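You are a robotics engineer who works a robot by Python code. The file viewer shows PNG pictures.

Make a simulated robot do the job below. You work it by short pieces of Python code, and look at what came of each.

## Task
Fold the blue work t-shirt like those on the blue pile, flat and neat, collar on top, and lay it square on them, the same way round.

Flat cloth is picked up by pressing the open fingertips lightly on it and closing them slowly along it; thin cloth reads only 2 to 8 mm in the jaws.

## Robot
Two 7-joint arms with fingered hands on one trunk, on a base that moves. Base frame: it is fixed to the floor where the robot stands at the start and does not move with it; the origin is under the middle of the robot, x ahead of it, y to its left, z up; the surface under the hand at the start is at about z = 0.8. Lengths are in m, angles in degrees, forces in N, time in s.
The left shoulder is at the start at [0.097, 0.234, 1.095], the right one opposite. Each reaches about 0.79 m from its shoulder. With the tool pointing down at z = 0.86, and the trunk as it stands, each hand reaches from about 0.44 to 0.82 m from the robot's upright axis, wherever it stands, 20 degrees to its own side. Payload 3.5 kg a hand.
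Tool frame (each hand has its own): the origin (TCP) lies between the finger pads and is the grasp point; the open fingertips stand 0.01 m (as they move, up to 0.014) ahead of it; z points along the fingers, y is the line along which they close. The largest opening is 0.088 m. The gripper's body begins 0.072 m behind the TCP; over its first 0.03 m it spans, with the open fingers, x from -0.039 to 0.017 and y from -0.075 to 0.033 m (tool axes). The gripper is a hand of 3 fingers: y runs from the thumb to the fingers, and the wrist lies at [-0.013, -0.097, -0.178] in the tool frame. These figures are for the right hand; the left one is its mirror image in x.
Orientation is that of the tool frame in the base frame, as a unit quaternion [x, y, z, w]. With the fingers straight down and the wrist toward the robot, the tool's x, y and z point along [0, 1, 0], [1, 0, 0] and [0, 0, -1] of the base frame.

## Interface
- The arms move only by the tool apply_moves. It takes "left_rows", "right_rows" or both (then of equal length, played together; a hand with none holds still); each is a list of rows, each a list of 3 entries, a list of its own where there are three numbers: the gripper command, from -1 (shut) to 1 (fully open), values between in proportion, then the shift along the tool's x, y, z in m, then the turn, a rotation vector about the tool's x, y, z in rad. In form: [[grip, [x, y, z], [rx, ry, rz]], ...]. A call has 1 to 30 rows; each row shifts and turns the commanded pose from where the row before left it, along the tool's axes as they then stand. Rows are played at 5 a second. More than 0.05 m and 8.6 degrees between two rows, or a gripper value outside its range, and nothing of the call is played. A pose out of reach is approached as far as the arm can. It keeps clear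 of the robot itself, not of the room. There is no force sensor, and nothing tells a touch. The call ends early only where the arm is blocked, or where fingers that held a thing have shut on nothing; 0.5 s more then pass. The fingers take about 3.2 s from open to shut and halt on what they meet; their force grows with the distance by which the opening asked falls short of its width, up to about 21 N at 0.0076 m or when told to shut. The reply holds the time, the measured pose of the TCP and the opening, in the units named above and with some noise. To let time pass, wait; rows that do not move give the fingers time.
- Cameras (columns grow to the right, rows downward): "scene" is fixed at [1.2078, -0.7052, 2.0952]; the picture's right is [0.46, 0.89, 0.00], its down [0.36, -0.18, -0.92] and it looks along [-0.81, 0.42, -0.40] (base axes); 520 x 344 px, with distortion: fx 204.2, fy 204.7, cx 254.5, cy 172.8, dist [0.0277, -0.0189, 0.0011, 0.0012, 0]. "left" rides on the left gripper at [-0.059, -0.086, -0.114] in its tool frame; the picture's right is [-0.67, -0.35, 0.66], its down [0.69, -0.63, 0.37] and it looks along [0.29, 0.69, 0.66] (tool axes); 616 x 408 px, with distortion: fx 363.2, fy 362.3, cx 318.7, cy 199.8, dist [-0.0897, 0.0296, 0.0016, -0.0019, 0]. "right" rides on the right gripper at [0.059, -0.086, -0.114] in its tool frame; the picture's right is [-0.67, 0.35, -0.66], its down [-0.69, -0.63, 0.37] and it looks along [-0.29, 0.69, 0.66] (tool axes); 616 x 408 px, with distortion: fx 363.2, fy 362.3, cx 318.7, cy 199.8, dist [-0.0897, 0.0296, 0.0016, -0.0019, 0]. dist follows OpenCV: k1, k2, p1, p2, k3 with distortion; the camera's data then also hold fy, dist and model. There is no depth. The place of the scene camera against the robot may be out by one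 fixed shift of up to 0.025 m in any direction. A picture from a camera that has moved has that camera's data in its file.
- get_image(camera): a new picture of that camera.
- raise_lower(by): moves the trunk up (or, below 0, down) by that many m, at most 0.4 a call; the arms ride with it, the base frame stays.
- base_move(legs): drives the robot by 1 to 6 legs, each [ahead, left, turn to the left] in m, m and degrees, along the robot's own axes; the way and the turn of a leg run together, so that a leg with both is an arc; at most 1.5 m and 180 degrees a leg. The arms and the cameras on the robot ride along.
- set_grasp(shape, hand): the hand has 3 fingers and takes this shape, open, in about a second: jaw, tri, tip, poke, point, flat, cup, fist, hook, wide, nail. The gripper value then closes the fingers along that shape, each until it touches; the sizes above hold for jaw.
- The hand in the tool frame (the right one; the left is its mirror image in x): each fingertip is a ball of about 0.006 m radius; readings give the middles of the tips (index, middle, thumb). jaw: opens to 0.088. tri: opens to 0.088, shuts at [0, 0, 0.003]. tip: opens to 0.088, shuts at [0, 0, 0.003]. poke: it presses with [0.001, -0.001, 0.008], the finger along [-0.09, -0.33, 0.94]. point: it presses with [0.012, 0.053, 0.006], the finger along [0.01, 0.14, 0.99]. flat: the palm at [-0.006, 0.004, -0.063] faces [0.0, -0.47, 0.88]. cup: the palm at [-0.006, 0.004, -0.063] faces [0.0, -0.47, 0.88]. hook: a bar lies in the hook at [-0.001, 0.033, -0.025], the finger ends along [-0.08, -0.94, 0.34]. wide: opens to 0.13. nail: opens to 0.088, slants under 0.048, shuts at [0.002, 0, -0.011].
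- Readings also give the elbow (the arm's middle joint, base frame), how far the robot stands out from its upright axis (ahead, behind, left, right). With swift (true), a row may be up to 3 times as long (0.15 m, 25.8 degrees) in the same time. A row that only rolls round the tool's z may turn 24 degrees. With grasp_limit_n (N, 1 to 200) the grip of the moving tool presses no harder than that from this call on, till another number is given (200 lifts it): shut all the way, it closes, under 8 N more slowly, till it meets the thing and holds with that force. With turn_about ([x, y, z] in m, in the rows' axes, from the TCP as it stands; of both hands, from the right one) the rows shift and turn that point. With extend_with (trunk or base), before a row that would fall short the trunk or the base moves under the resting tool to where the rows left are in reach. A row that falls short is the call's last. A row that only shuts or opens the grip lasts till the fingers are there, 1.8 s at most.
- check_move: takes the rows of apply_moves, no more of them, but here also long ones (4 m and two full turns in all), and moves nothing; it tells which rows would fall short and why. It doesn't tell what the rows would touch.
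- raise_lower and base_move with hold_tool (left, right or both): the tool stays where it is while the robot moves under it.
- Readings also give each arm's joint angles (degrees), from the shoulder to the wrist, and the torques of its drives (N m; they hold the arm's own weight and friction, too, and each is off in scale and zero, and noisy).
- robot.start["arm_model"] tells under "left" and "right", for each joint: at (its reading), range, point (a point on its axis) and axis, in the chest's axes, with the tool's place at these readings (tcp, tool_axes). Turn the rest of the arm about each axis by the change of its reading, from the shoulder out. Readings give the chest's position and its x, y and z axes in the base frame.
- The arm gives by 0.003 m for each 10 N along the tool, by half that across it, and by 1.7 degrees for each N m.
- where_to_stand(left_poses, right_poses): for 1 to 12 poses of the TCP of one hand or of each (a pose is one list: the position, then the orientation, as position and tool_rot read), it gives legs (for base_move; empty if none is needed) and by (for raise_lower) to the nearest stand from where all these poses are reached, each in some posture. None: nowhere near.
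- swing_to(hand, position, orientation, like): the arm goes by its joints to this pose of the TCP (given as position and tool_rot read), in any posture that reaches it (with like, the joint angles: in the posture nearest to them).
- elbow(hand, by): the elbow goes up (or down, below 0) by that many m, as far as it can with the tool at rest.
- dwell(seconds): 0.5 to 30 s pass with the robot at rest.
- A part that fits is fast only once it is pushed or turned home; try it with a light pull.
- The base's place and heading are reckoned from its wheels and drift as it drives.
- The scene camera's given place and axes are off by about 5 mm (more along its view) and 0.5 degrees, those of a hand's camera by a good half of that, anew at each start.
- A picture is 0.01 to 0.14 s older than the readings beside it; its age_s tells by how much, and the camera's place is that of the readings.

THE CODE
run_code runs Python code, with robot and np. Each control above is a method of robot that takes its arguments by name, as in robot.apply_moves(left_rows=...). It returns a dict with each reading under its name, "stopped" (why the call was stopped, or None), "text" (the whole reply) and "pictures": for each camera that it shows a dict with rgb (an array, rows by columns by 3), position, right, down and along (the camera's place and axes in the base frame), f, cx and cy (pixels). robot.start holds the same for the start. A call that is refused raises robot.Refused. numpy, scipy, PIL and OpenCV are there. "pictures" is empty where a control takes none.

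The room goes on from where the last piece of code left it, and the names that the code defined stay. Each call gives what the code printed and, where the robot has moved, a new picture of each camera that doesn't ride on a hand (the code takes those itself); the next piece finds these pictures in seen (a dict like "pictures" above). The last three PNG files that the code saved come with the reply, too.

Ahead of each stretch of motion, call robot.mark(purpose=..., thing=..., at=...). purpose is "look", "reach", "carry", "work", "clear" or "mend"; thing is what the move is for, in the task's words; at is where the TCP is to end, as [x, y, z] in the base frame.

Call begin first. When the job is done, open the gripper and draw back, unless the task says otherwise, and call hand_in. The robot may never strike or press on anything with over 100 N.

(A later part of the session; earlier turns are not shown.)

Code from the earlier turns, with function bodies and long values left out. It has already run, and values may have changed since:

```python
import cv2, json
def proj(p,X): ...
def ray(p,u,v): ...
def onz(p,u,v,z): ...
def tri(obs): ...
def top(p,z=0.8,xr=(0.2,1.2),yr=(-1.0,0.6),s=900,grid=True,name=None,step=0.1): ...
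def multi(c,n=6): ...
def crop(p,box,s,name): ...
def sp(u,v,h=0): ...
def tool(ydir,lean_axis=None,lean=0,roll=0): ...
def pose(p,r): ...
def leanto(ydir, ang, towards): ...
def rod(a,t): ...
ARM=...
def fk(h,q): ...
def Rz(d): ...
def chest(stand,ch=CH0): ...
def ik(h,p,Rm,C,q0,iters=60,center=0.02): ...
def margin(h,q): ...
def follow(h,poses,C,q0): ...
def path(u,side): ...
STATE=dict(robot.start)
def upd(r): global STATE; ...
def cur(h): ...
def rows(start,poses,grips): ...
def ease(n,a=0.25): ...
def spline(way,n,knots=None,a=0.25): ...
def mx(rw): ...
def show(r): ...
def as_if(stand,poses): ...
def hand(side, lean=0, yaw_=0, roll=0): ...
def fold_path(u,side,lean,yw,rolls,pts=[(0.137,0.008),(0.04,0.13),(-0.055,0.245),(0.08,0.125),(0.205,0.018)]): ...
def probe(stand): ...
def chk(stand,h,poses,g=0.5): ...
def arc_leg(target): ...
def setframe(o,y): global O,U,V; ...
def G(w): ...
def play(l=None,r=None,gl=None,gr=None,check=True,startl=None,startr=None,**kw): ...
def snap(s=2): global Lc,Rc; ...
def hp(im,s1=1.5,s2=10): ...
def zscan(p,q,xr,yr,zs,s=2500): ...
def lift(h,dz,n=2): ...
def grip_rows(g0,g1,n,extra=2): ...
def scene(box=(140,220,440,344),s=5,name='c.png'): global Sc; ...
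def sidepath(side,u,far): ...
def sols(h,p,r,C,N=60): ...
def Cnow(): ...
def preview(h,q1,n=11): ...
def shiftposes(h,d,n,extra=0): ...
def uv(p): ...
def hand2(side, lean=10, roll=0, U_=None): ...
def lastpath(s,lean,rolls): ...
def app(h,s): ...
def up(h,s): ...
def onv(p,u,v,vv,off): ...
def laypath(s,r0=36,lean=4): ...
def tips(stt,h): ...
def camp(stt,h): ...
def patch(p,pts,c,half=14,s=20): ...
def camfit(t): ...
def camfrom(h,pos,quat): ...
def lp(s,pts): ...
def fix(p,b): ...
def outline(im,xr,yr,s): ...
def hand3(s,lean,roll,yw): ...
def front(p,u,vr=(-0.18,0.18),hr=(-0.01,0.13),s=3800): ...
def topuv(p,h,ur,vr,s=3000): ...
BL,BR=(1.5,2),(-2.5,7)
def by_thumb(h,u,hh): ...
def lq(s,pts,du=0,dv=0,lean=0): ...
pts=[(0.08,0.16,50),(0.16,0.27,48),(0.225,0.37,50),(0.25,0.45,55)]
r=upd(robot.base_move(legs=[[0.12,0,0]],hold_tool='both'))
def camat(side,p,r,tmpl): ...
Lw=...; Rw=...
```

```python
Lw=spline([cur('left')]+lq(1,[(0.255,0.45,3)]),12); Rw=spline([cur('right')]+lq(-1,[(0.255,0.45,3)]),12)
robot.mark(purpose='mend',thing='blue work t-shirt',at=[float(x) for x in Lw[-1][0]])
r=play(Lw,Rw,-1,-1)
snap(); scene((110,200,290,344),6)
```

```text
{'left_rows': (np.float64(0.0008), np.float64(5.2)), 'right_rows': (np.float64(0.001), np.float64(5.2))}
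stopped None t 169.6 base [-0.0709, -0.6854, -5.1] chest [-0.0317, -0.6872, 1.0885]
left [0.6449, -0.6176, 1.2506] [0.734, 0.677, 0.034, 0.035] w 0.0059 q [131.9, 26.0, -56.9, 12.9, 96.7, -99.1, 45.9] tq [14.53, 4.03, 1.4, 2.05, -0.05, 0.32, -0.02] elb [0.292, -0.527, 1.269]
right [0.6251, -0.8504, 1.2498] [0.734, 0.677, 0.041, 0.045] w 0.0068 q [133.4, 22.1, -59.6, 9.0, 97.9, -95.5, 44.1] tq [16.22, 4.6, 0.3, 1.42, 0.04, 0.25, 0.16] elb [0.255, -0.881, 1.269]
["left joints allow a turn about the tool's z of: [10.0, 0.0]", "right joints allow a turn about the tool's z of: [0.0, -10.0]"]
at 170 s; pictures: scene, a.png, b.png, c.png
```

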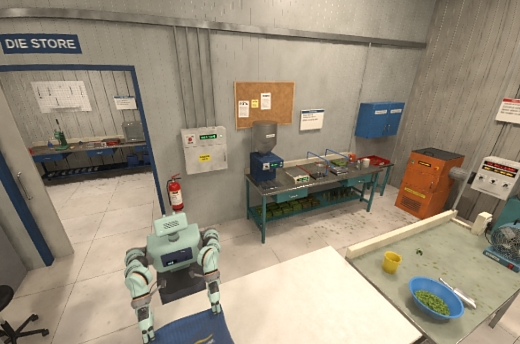

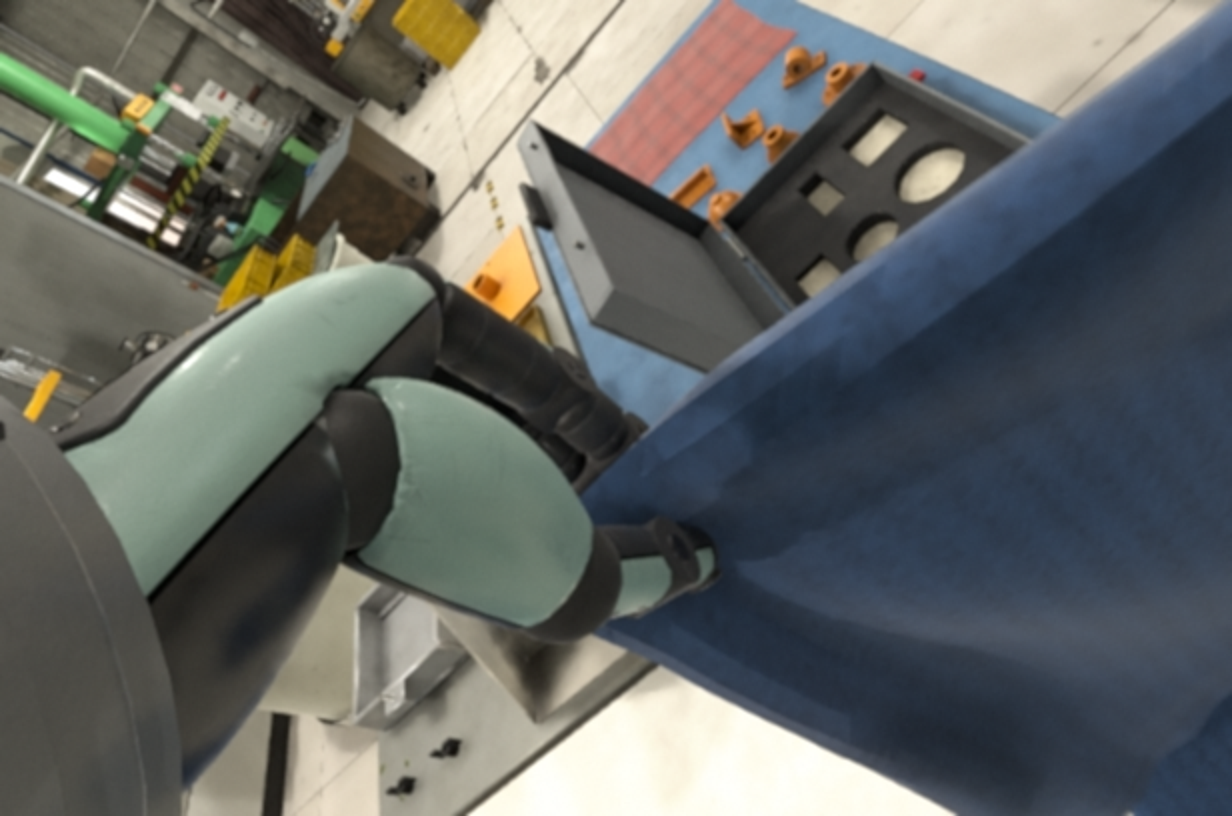

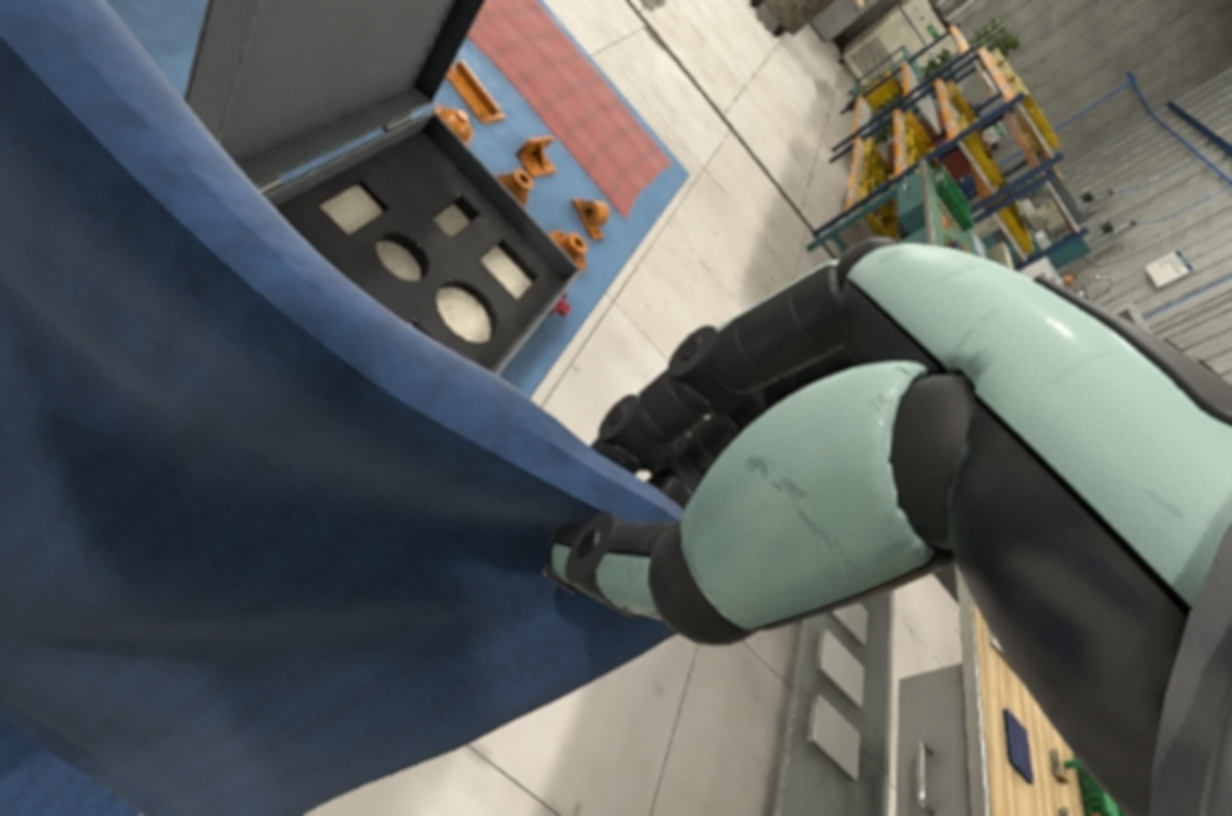

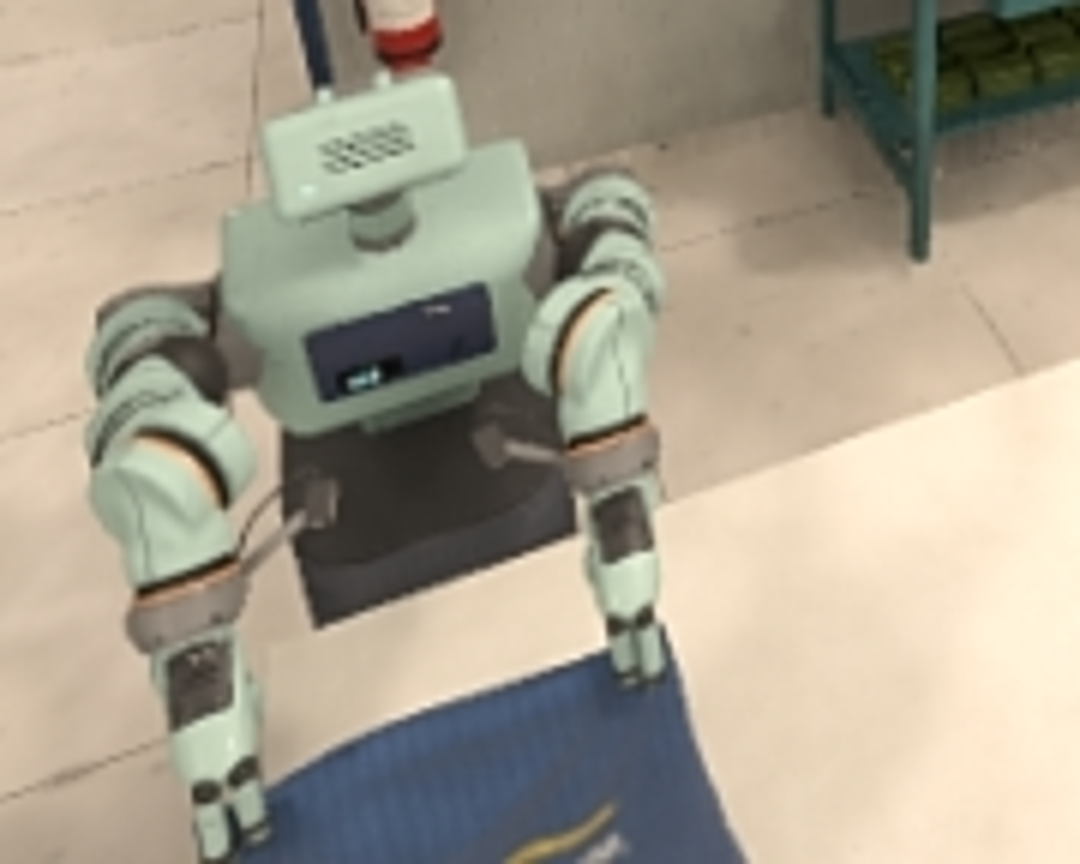

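```python
from PIL import Image
Lc=multi('left',8);Rc=multi('right',8)
def enh(p,box,s,g=0.6,m=130):
    x0,y0,x1,y1=box; a=p['rgb'][y0:y1,x0:x1].astype(float)
    a=(255*np.clip(a/m,0,1)**g).astype(np.uint8); return cv2.resize(a,None,fx=s,fy=s,interpolation=cv2.INTER_CUBIC)
Image.fromarray(np.hstack([enh(Lc,(416,208,616,408),4),enh(Rc,(0,208,200,408),4)])).save('a.png')
A=front(fix(Lc,BL),0.24,vr=(-0.2,0.2),hr=(0.0,0.48),s=1800); B=front(fix(Rc,BR),0.24,vr=(-0.2,0.2),hr=(0.0,0.48),s=1800)
Image.fromarray(np.hstack([A,B])).save('b.png')
A=topuv(fix(Lc,BL),0.06,(0.1,0.5),(-0.2,0.2),1800); B=topuv(fix(Rc,BR),0.06,(0.1,0.5),(-0.2,0.2),1800)
Image.fromarray(np.hstack([A,B])).save('c.png')
print(uv(Lc['position']),uv(Rc['position']))
```

```text
[0.1609 0.0619 0.5552] [ 0.1562 -0.0553  0.5541]
at 170 s; pictures: a.png, b.png, c.png
```

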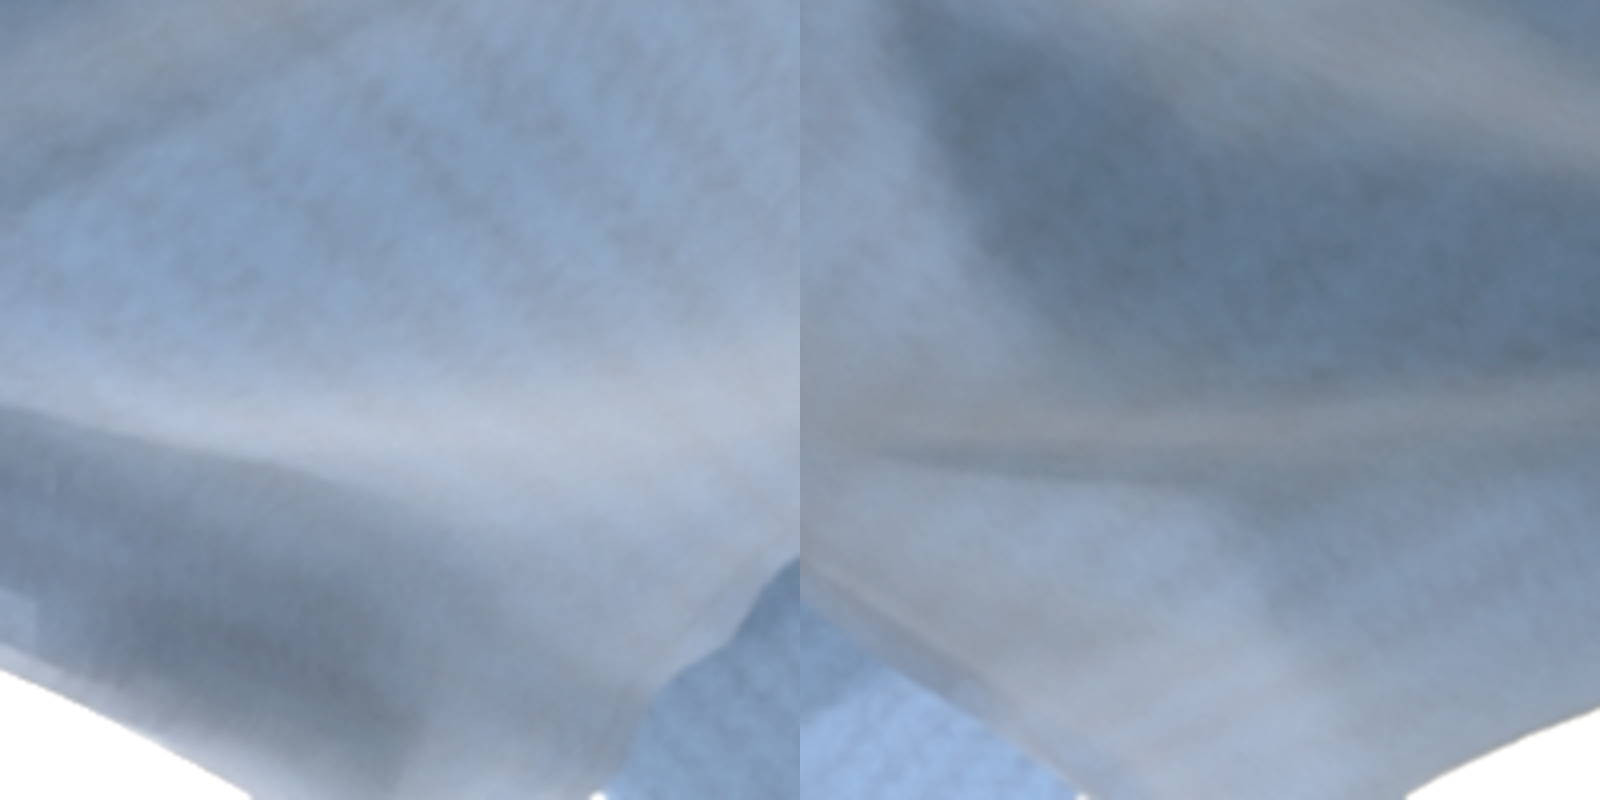

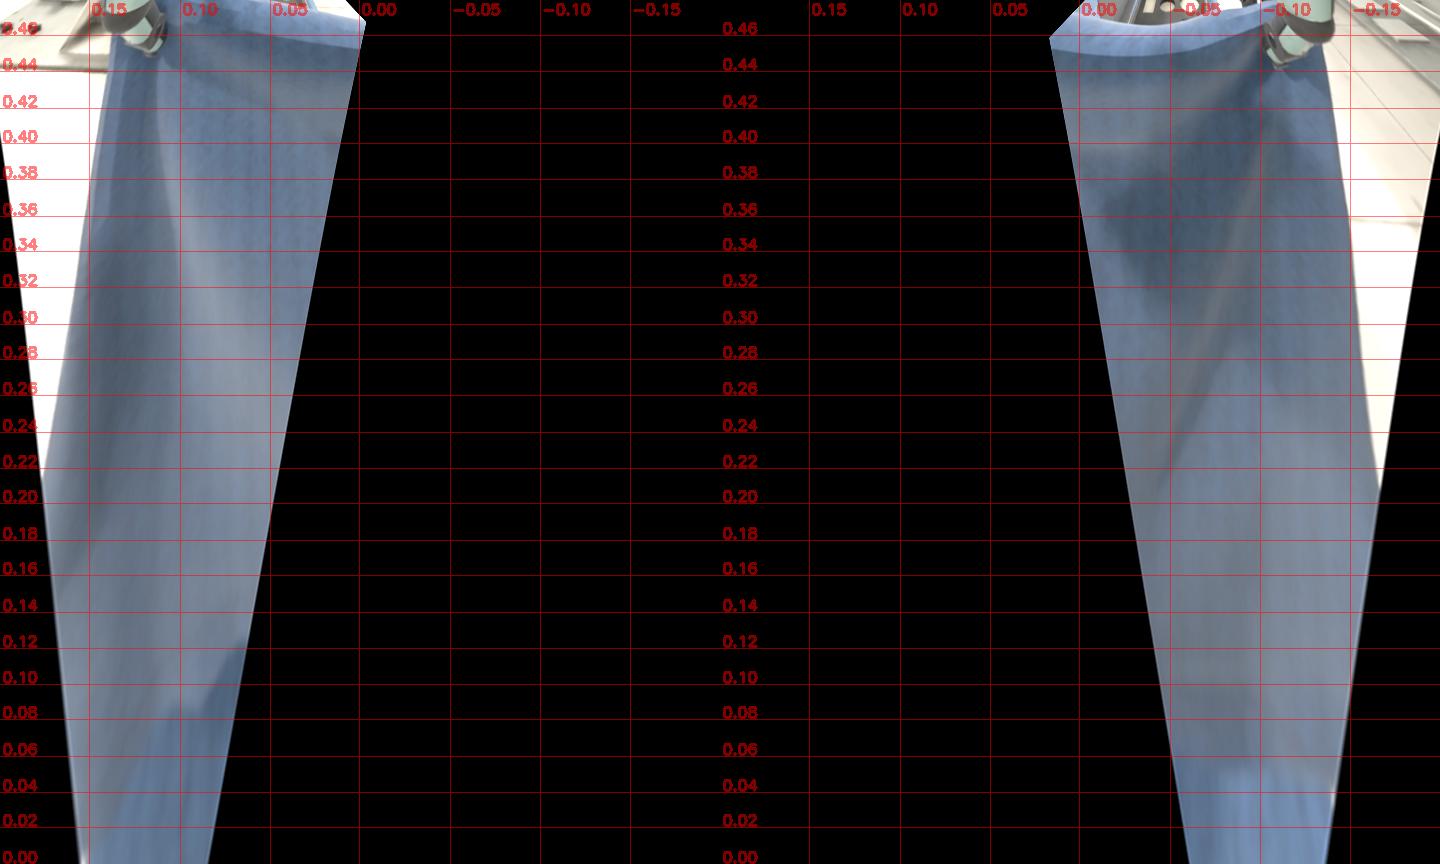

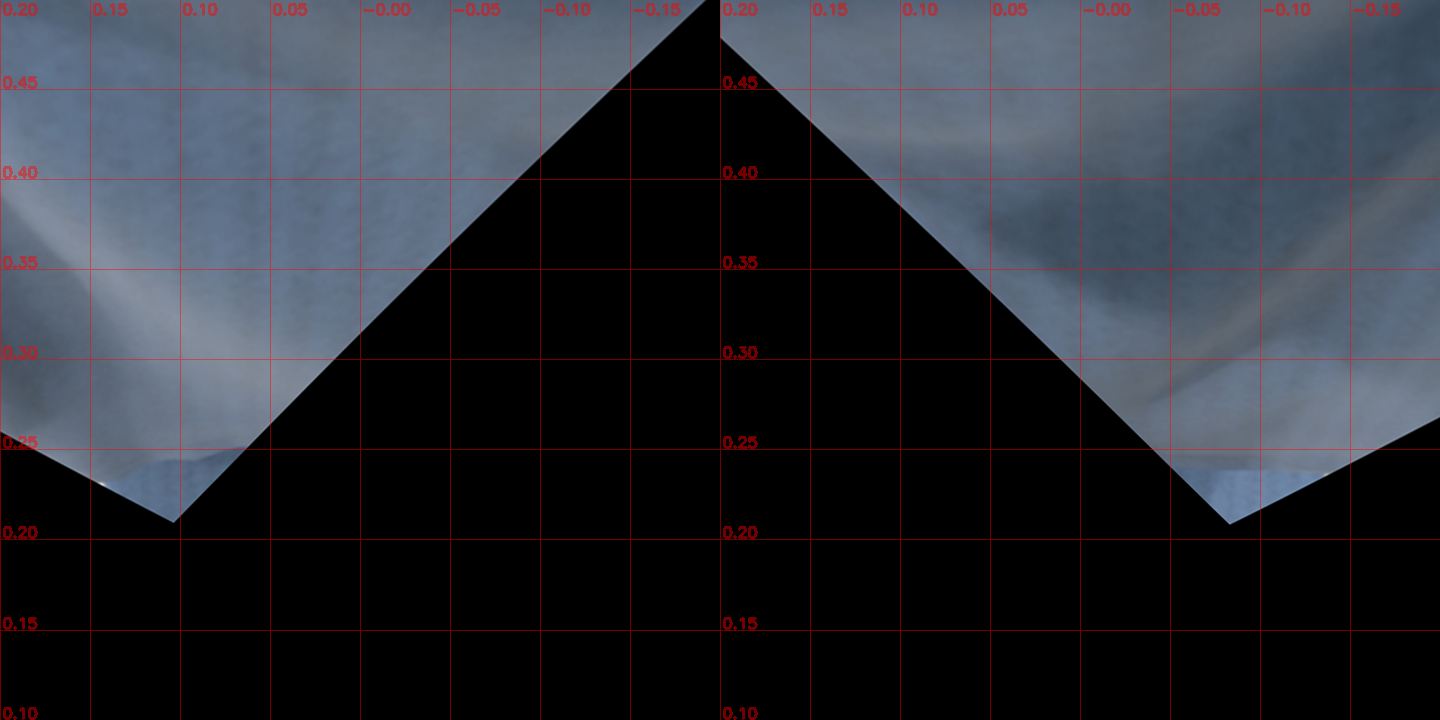

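```python
up=[(0.29,0.455,30),(0.34,0.455,52),(0.385,0.45,66)]
def test(ptsl,n=14):
    Lw=spline([cur('left')]+lq(1,up),10)+spline(lq(1,up[-1:]+ptsl),n+6); Rw=spline([cur('right')]+lq(-1,up),10)+spline(lq(-1,up[-1:]+ptsl),n+6)
    t=robot.check_move(left_rows=rows(cur('left'),Lw,-1),right_rows=rows(cur('right'),Rw,-1))['text']
    return [x[:230] for x in t.split('\n') if 'fingertips' not in x]
for ro in (15,25,35,45):
    dn=[(0.35,0.385,58),(0.265,0.30,48),(0.18,0.215,max(38,ro)),(0.085,0.128,ro+3),(0.035,0.09,ro)]
    print(ro,test(dn))
print(ARM['left']['rng'])
```

```text
15 ['every row is in reach']
25 ['every row is in reach']
35 ['every row is in reach']
45 ['every row is in reach']
[[ -66.  170.]
 [ -23.  147.]
 [-147.  147.]
 [   2.  144.]
 [-164.  164.]
 [-164.  164.]
 [-172.  172.]]
at 170 s; pictures: scene
```

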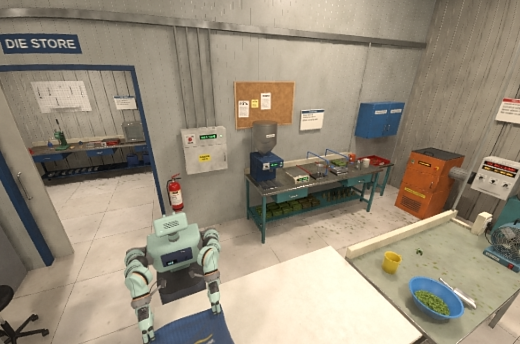

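```python
C=Cnow()
for ro in (20,35,45):
    dn=[(0.35,0.385,58),(0.265,0.30,48),(0.18,0.215,max(38,ro)),(0.085,0.128,ro+3),(0.035,0.09,ro)]
    print('roll',ro)
    for s,h in((1,'left'),(-1,'right')):
        W=spline([cur(h)]+lq(s,up),10)+spline(lq(s,up[-1:]+dn),20)
        out=follow(h,W,C,np.array(STATE[h+'_joint angles']))
        for i in (9,17,22,25,29):
            q,e,pts_=out[i]; print('  ',h,i,q.round(0),round(e,4),'el',uv(pts_[3]).round(2),'wr',uv(pts_[5]).round(2))
```

```text
roll 20
   left 9 [105.  36. -57.  49.   8. -41.  87.] 0.0 el [-0.05  0.27  0.35] wr [0.18 0.13 0.43]
   left 17 [ 82.  47. -46.  96.  29. -78.  88.] 0.0 el [-0.08  0.36  0.26] wr [0.07 0.13 0.35]
   left 22 [  65.   47.  -41.  119.   41. -102.   97.] 0.0 el [-0.11  0.39  0.19] wr [-0.02  0.13  0.29]
   left 25 [  56.   45.  -39.  129.   51. -116.  103.] 0.0001 el [-0.14  0.39  0.15] wr [-0.07  0.13  0.26]
   left 29 [  47.   42.  -40.  137.   49. -124.  106.] 0.0001 el [-0.17  0.39  0.1 ] wr [-0.12  0.13  0.22]
   right 9 [108.  32. -60.  44.   7. -40.  90.] 0.0 el [-0.06 -0.26  0.35] wr [ 0.18 -0.13  0.43]
   right 17 [ 84.  44. -48.  94.  29. -78.  89.] 0.0 el [-0.08 -0.36  0.26] wr [ 0.07 -0.13  0.35]
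   right 22 [  68.   44.  -43.  117.   41. -103.   97.] 0.0 el [-0.11 -0.38  0.18] wr [-0.02 -0.13  0.29]
   right 25 [  58.   41.  -41.  127.   50. -118.  103.] 0.0001 el [-0.14 -0.38  0.14] wr [-0.07 -0.13  0.26]
   right 29 [  48.   36.  -41.  135.   48. -126.  105.] 0.0001 el [-0.17 -0.37  0.09] wr [-0.12 -0.13  0.22]
roll 35
   left 9 [105.  36. -57.  49.   8. -41.  87.] 0.0 el [-0.05  0.27  0.35] wr [0.18 0.13 0.43]
   left 17 [ 82.  47. -46.  96.  29. -78.  88.] 0.0 el [-0.08  0.36  0.26] wr [0.07 0.13 0.35]
   left 22 [  64.   48.  -42.  121.   36. -100.   97.] 0.0 el [-0.12  0.39  0.18] wr [-0.03  0.13  0.27]
   left 25 [  49.   45.  -43.  133.   25. -106.  100.] 0.0 el [-0.16  0.4   0.12] wr [-0.1   0.13  0.21]
   left 29 [  36.   38.  -42.  139.   16. -108.   94.] 0.0001 el [-0.22  0.38  0.06] wr [-0.15  0.13  0.18]
   right 9 [108.  32. -60.  44.   7. -40.  90.] 0.0 el [-0.06 -0.26  0.35] wr [ 0.18 -0.13  0.43]
   right 17 [ 84.  44. -48.  94.  29. -78.  89.] 0.0 el [-0.08 -0.36  0.26] wr [ 0.07 -0.13  0.35]
   right 22 [  66.   44.  -44.  118.   35. -101.   98.] 0.0 el [-0.12 -0.38  0.18] wr [-0.03 -0.13  0.27]
   right 25 [  52.   41.  -45.  130.   24. -107.  100.] 0.0 el [-0.16 -0.39  0.11] wr [-0.1  -0.13  0.21]
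   right 29 [  38.   34.  -44.  137.   16. -109.   94.] 0.0001 el [-0.22 -0.38  0.06] wr [-0.15 -0.13  0.18]
roll 45
   left 9 [105.  36. -57.  49.   8. -41.  87.] 0.0 el [-0.05  0.27  0.35] wr [0.18 0.13 0.43]
   left 17 [ 82.  47. -46.  96.  29. -78.  88.] 0.0 el [-0.08  0.36  0.26] wr [0.07 0.13 0.35]
   left 22 [ 60.  47. -43. 122.  22. -95.  98.] 0.0 el [-0.13  0.39  0.16] wr [-0.04  0.13  0.25]
   left 25 [ 44.  44. -46. 132.   5. -97.  99.] 0.0 el [-0.19  0.4   0.1 ] wr [-0.11  0.13  0.18]
   left 29 [ 31.  38. -45. 138.  -4. -96.  93.] 0.0001 el [-0.25  0.39  0.05] wr [-0.16  0.13  0.15]
   right 9 [108.  32. -60.  44.   7. -40.  90.] 0.0 el [-0.06 -0.26  0.35] wr [ 0.18 -0.13  0.43]
   right 17 [ 84.  44. -48.  94.  29. -78.  89.] 0.0 el [-0.08 -0.36  0.26] wr [ 0.07 -0.13  0.35]
   right 22 [ 62.  43. -45. 120.  22. -96.  98.] 0.0 el [-0.13 -0.38  0.16] wr [-0.04 -0.13  0.25]
   right 25 [ 47.  40. -48. 130.   5. -99.  99.] 0.0 el [-0.18 -0.39  0.09] wr [-0.11 -0.13  0.18]
   right 29 [ 33.  35. -48. 136.  -4. -98.  93.] 0.0 el [-0.24 -0.38  0.05] wr [-0.16 -0.13  0.15]
at 170 s; pictures: none, as the robot has not moved
```

```python
Lw=spline([cur('left')]+lq(1,up),16); Rw=spline([cur('right')]+lq(-1,up),16)
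Lw+=[Lw[-1]]*2; Rw+=[Rw[-1]]*2
robot.mark(purpose='mend',thing='blue work t-shirt',at=[float(x) for x in Lw[-1][0]])
r=play(Lw,Rw,-1,-1)
print(uv(cur('left')[0]),uv(cur('right')[0]))
snap(1); scene((110,240,290,344),6)
```

```text
{'left_rows': (np.float64(0.0142), np.float64(4.6)), 'right_rows': (np.float64(0.0139), np.float64(4.5))}
stopped None t 174.3 base [-0.0709, -0.6854, -5.1] chest [-0.0318, -0.687, 1.0891]
left [0.77, -0.6256, 1.2476] [0.618, 0.569, 0.368, 0.398] w 0.0047 q [106.7, 39.0, -62.9, 52.8, 10.7, -43.0, 91.7] tq [15.79, 3.72, 5.32, -0.22, -0.2, 0.07, -0.07] elb [0.342, -0.431, 1.159]
right [0.7511, -0.861, 1.2489] [0.616, 0.568, 0.369, 0.401] w 0.0059 q [110.6, 35.6, -69.9, 48.6, 10.9, -42.3, 97.4] tq [17.77, 4.17, 3.74, 0.23, -0.2, -0.16, 0.08] elb [0.293, -0.983, 1.171]
["left joints allow a turn about the tool's z of: [60.0, -50.0]", "right joints allow a turn about the tool's z of: [40.0, -60.0]"]
[0.3824 0.1225 0.4476] [ 0.3825 -0.1137  0.4489]
at 175 s; pictures: scene, a.png, b.png, c.png
```

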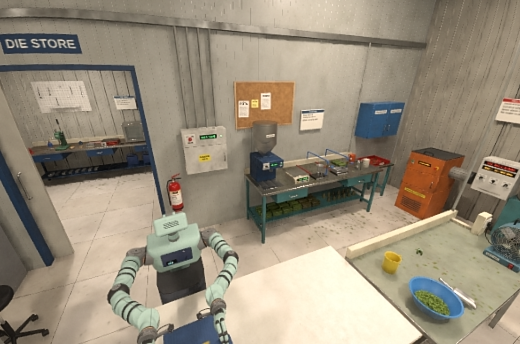

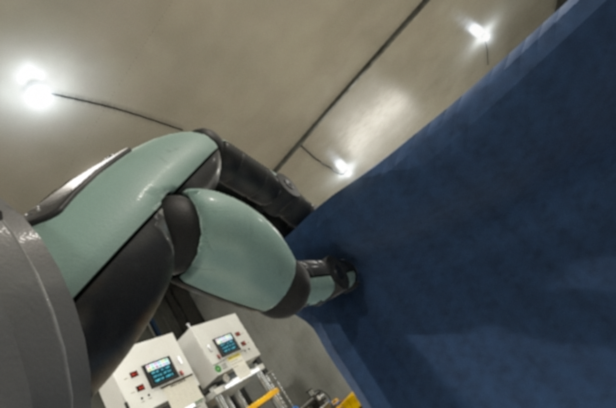

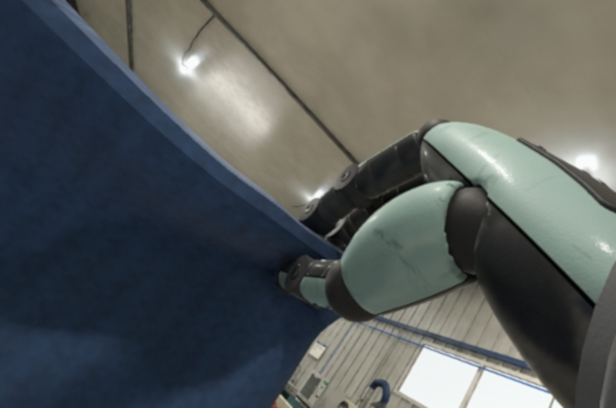

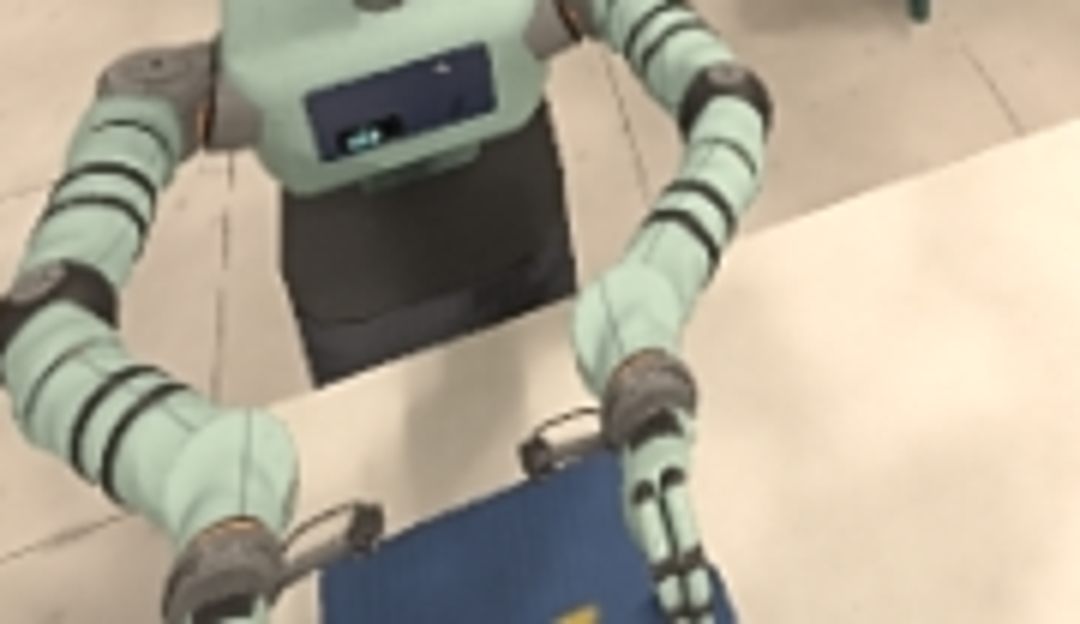

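```python
dn=[(0.371,0.415,62),(0.349,0.38,58),(0.265,0.295,48),(0.18,0.215,38),(0.09,0.133,28),(0.045,0.099,25)]
Lw=spline([cur('left')]+lq(1,dn,0.001,-0.002),28,a=0.2); Rw=spline([cur('right')]+lq(-1,dn,-0.001,-0.002),28,a=0.2)
robot.mark(purpose='mend',thing='blue work t-shirt',at=[float(x) for x in Lw[-1][0]])
r=play(Lw,Rw,-1,-1)
print(uv(cur('left')[0]),uv(cur('right')[0]))
snap(); scene((130,270,250,344),10)
```

```text
{'left_rows': (np.float64(0.0206), np.float64(1.9)), 'right_rows': (np.float64(0.0207), np.float64(1.9))}
stopped None t 181.7 base [-0.0709, -0.6854, -5.1] chest [-0.0336, -0.6869, 1.0894]
left [0.436, -0.6029, 0.8988] [0.717, 0.661, 0.148, 0.162] w 0.0046 q [67.6, 56.4, -64.2, 137.6, 48.9, -116.4, 127.3] tq [9.66, 3.42, 5.53, 2.2, -0.24, -0.09, -0.06] elb [0.283, -0.29, 1.011]
right [0.414, -0.8352, 0.8997] [0.718, 0.662, 0.146, 0.158] w 0.0051 q [76.3, 55.4, -72.4, 136.6, 52.2, -116.5, 133.5] tq [11.26, 2.63, 4.23, 1.22, -0.28, -0.28, 0.07] elb [0.228, -1.121, 1.039]
["left joints allow a turn about the tool's z of: [80.0, -70.0]", "right joints allow a turn about the tool's z of: [20.0, -80.0]"]
[0.0477 0.1183 0.0988] [ 0.0444 -0.115   0.0997]
at 182 s; pictures: scene, a.png, b.png, c.png
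```

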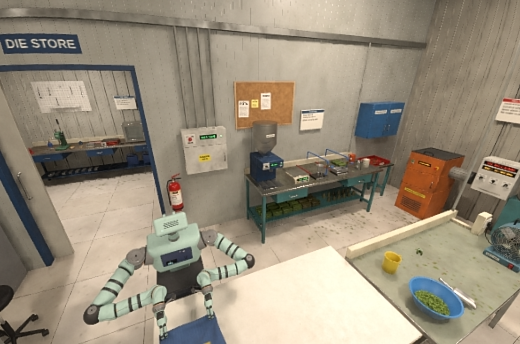

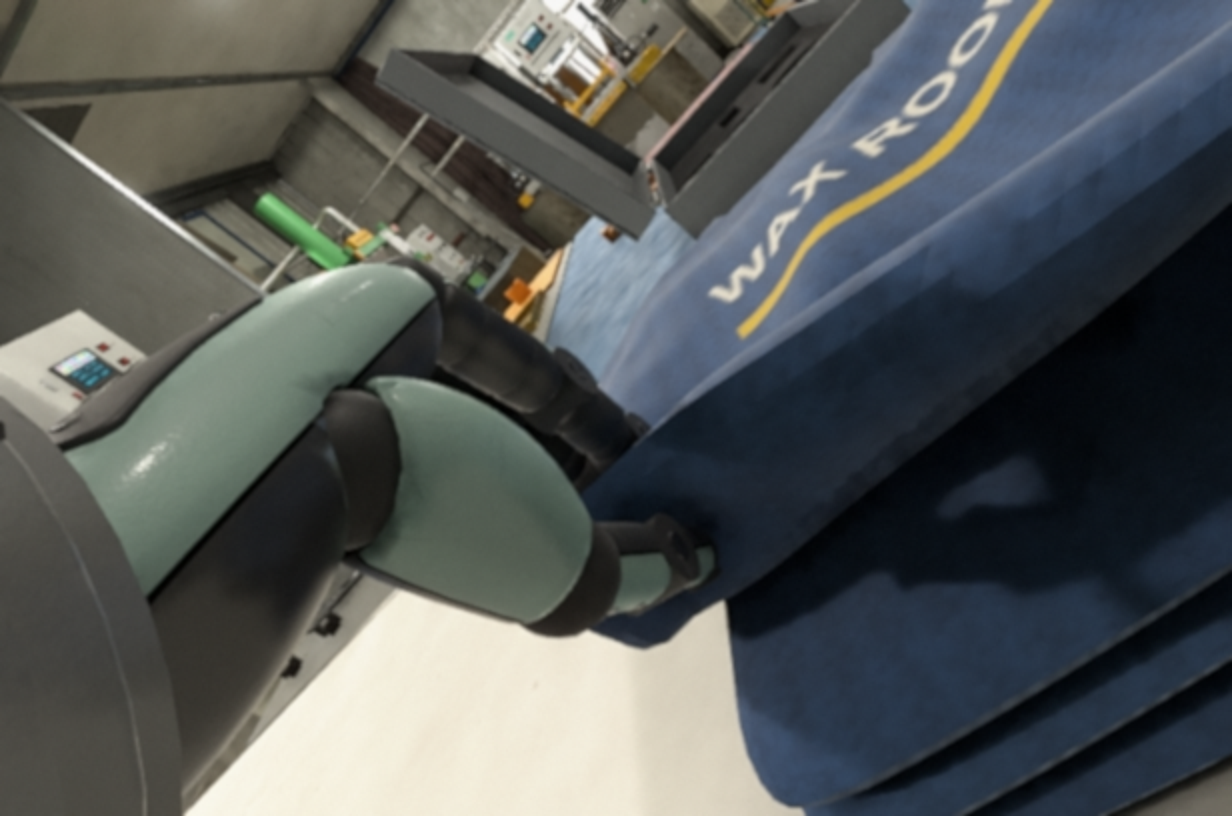

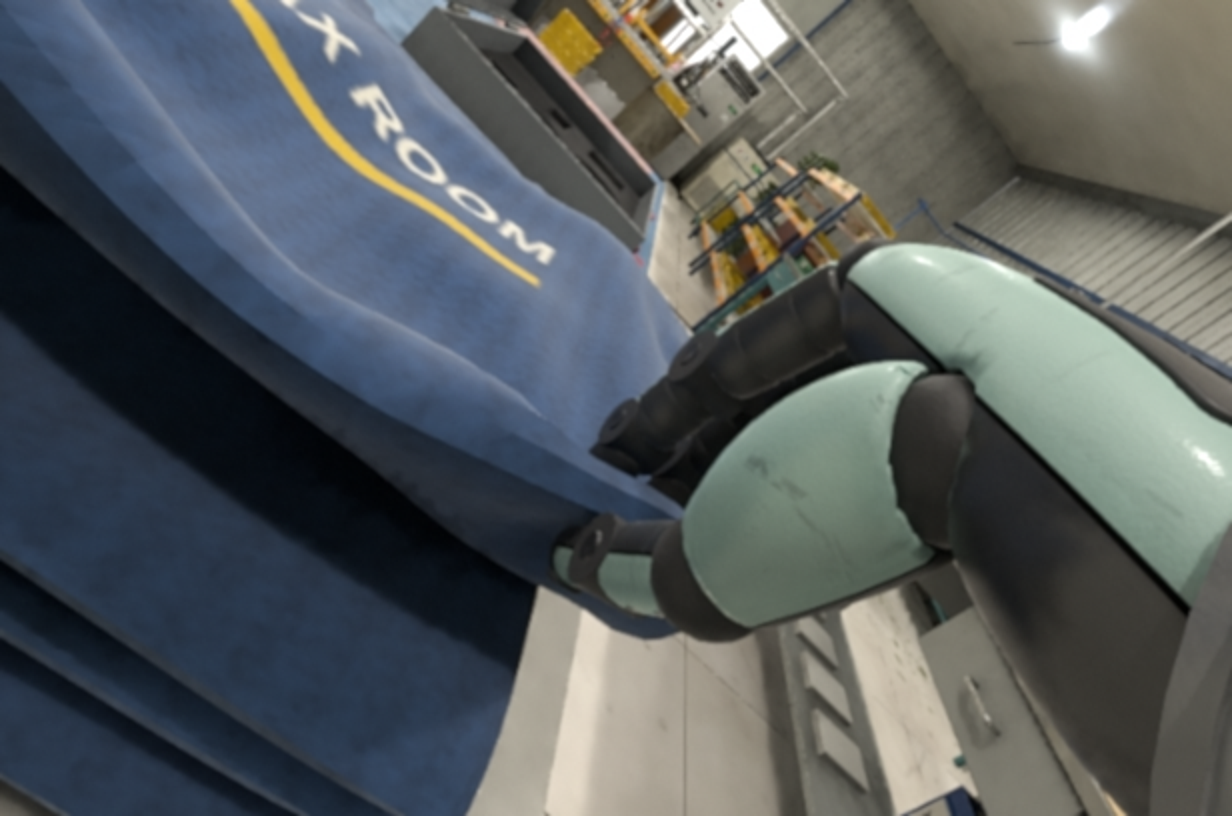

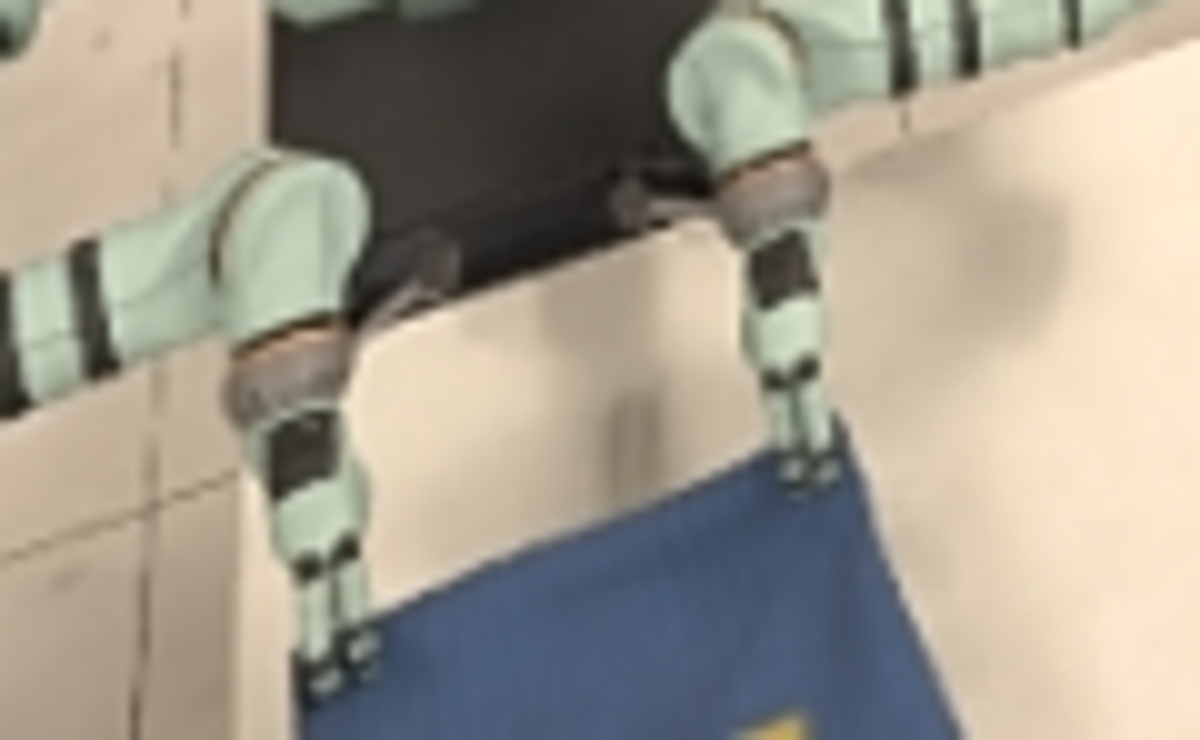

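```python
Lc=multi('left',6);Rc=multi('right',6)
L_,R_=fix(Lc,BL),fix(Rc,BR)
print(uv(Lc['position']),uv(Rc['position']))
Image.fromarray(np.hstack([enh(Lc,(330,0,616,200),3,0.8,220),enh(Rc,(50,0,336,200),3,0.8,220)])).save('a.png')
A=topuv(L_,0.052,(-0.03,0.12),(-0.18,0.18),3500); B=topuv(R_,0.052,(-0.03,0.12),(-0.18,0.18),3500)
Image.fromarray(np.vstack([A,B])).save('b.png')
A=topuv(L_,0.095,(-0.02,0.42),(-0.2,0.2),1800); B=topuv(R_,0.095,(-0.02,0.42),(-0.2,0.2),1800)
Image.fromarray(np.hstack([A,B])).save('c.png')
```

```text
[-0.0782  0.0593  0.1645] [-0.0818 -0.0572  0.1686]
at 182 s; pictures: a.png, b.png, c.png
```

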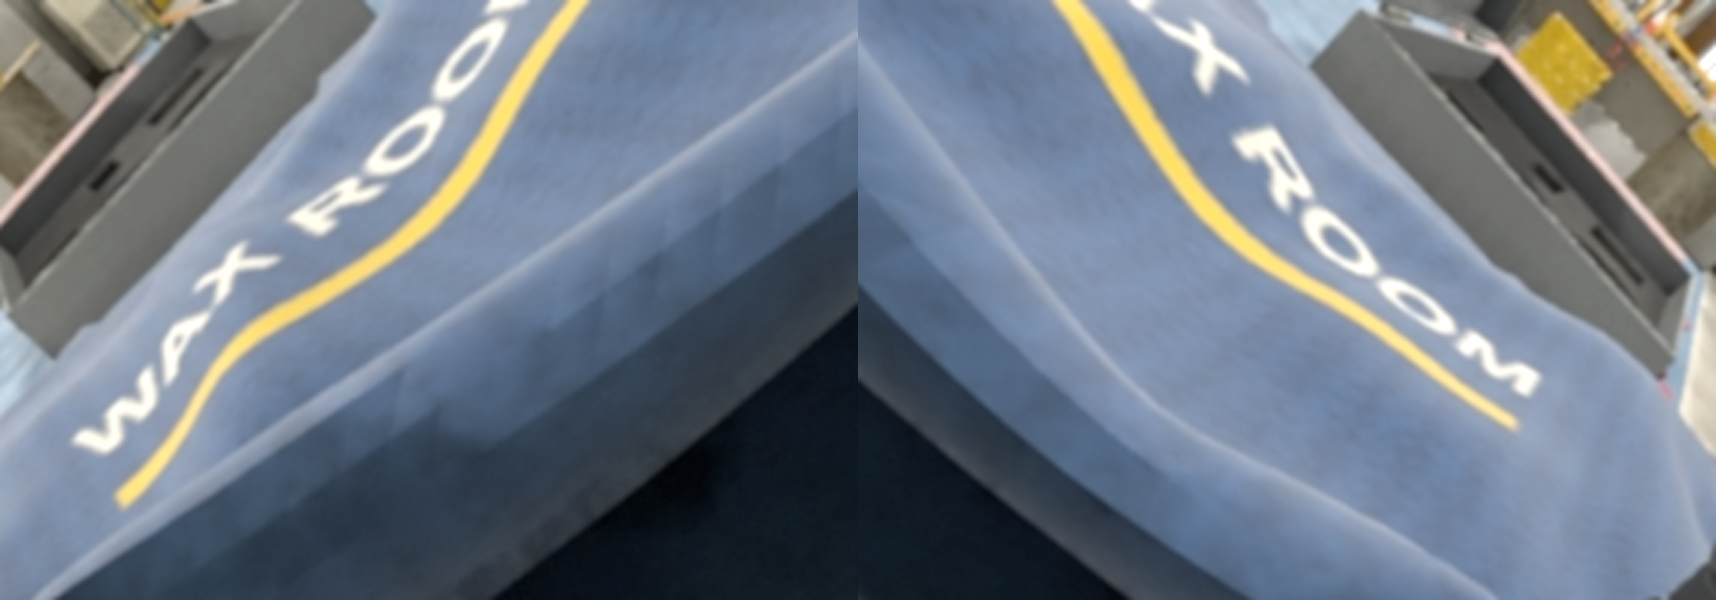

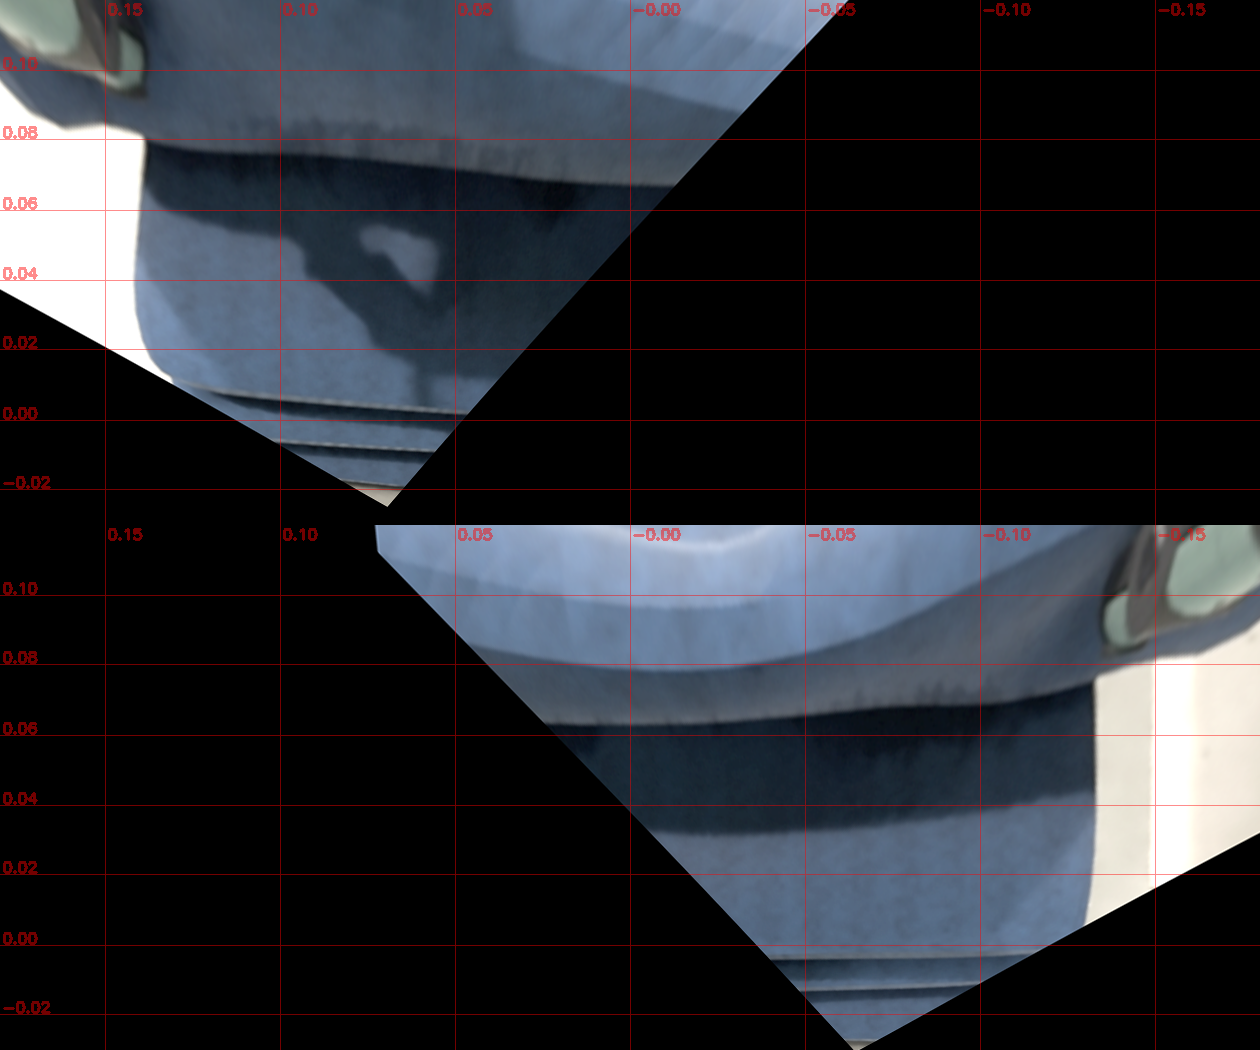

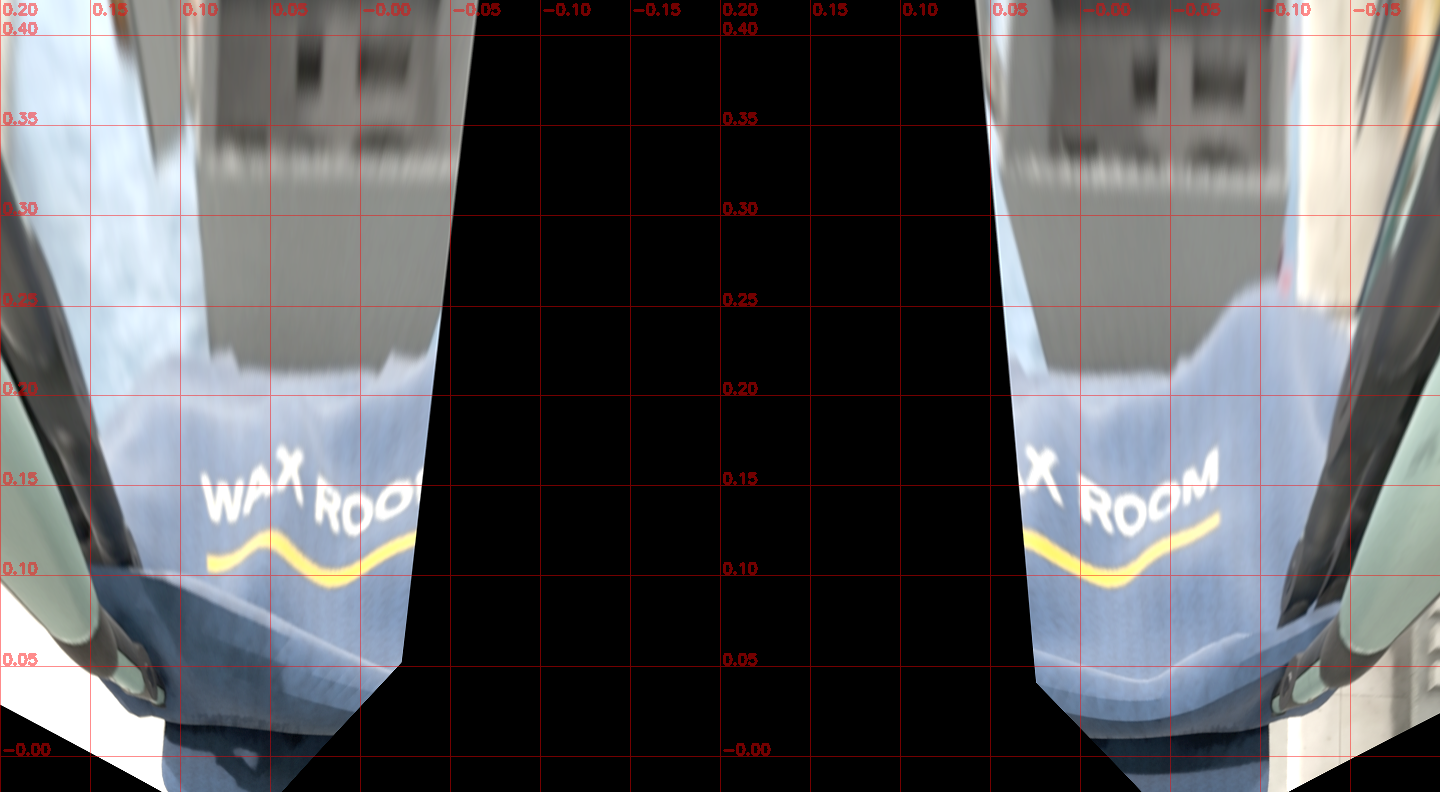

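```python
Lw=spline([cur('left')]+lq(1,[(0.033,0.083,28)],0,-0.0005),7); Rw=spline([cur('right')]+lq(-1,[(0.026,0.083,28)],0,-0.0005),7)
robot.mark(purpose='mend',thing='blue work t-shirt',at=[float(x) for x in Lw[-1][0]])
r=play(Lw,Rw,-1,-1)
print(uv(cur('left')[0]),uv(cur('right')[0]))
snap()
L_,R_=fix(Lc,BL),fix(Rc,BR)
A=topuv(L_,0.066,(-0.03,0.12),(-0.18,0.18),3500); B=topuv(R_,0.066,(-0.03,0.12),(-0.18,0.18),3500)
Image.fromarray(np.vstack([A,B])).save('c.png')
```

```text
{'left_rows': (np.float64(0.0037), np.float64(0.5)), 'right_rows': (np.float64(0.0042), np.float64(0.5))}
stopped None t 183.5 base [-0.0709, -0.6854, -5.1] chest [-0.0337, -0.6869, 1.0894]
left [0.4222, -0.6, 0.8831] [0.713, 0.658, 0.163, 0.178] w 0.0046 q [63.7, 55.7, -67.0, 139.7, 41.6, -118.2, 129.4] tq [8.41, 3.22, 4.65, 2.75, -0.14, 0.01, -0.08] elb [0.274, -0.287, 0.993]
right [0.3956, -0.8318, 0.8829] [0.713, 0.658, 0.164, 0.177] w 0.0051 q [71.8, 53.2, -75.1, 139.2, 45.7, -122.2, 137.5] tq [9.76, 2.61, 3.97, 2.74, -0.14, -0.31, 0.13] elb [0.223, -1.118, 1.013]
["left joints allow a turn about the tool's z of: [90.0, -70.0]", "right joints allow a turn about the tool's z of: [70.0, -110.0]"]
[0.0337 0.1201 0.0831] [ 0.0258 -0.1131  0.0829]
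at 187 s; pictures: scene, a.png, b.png, c.png
```

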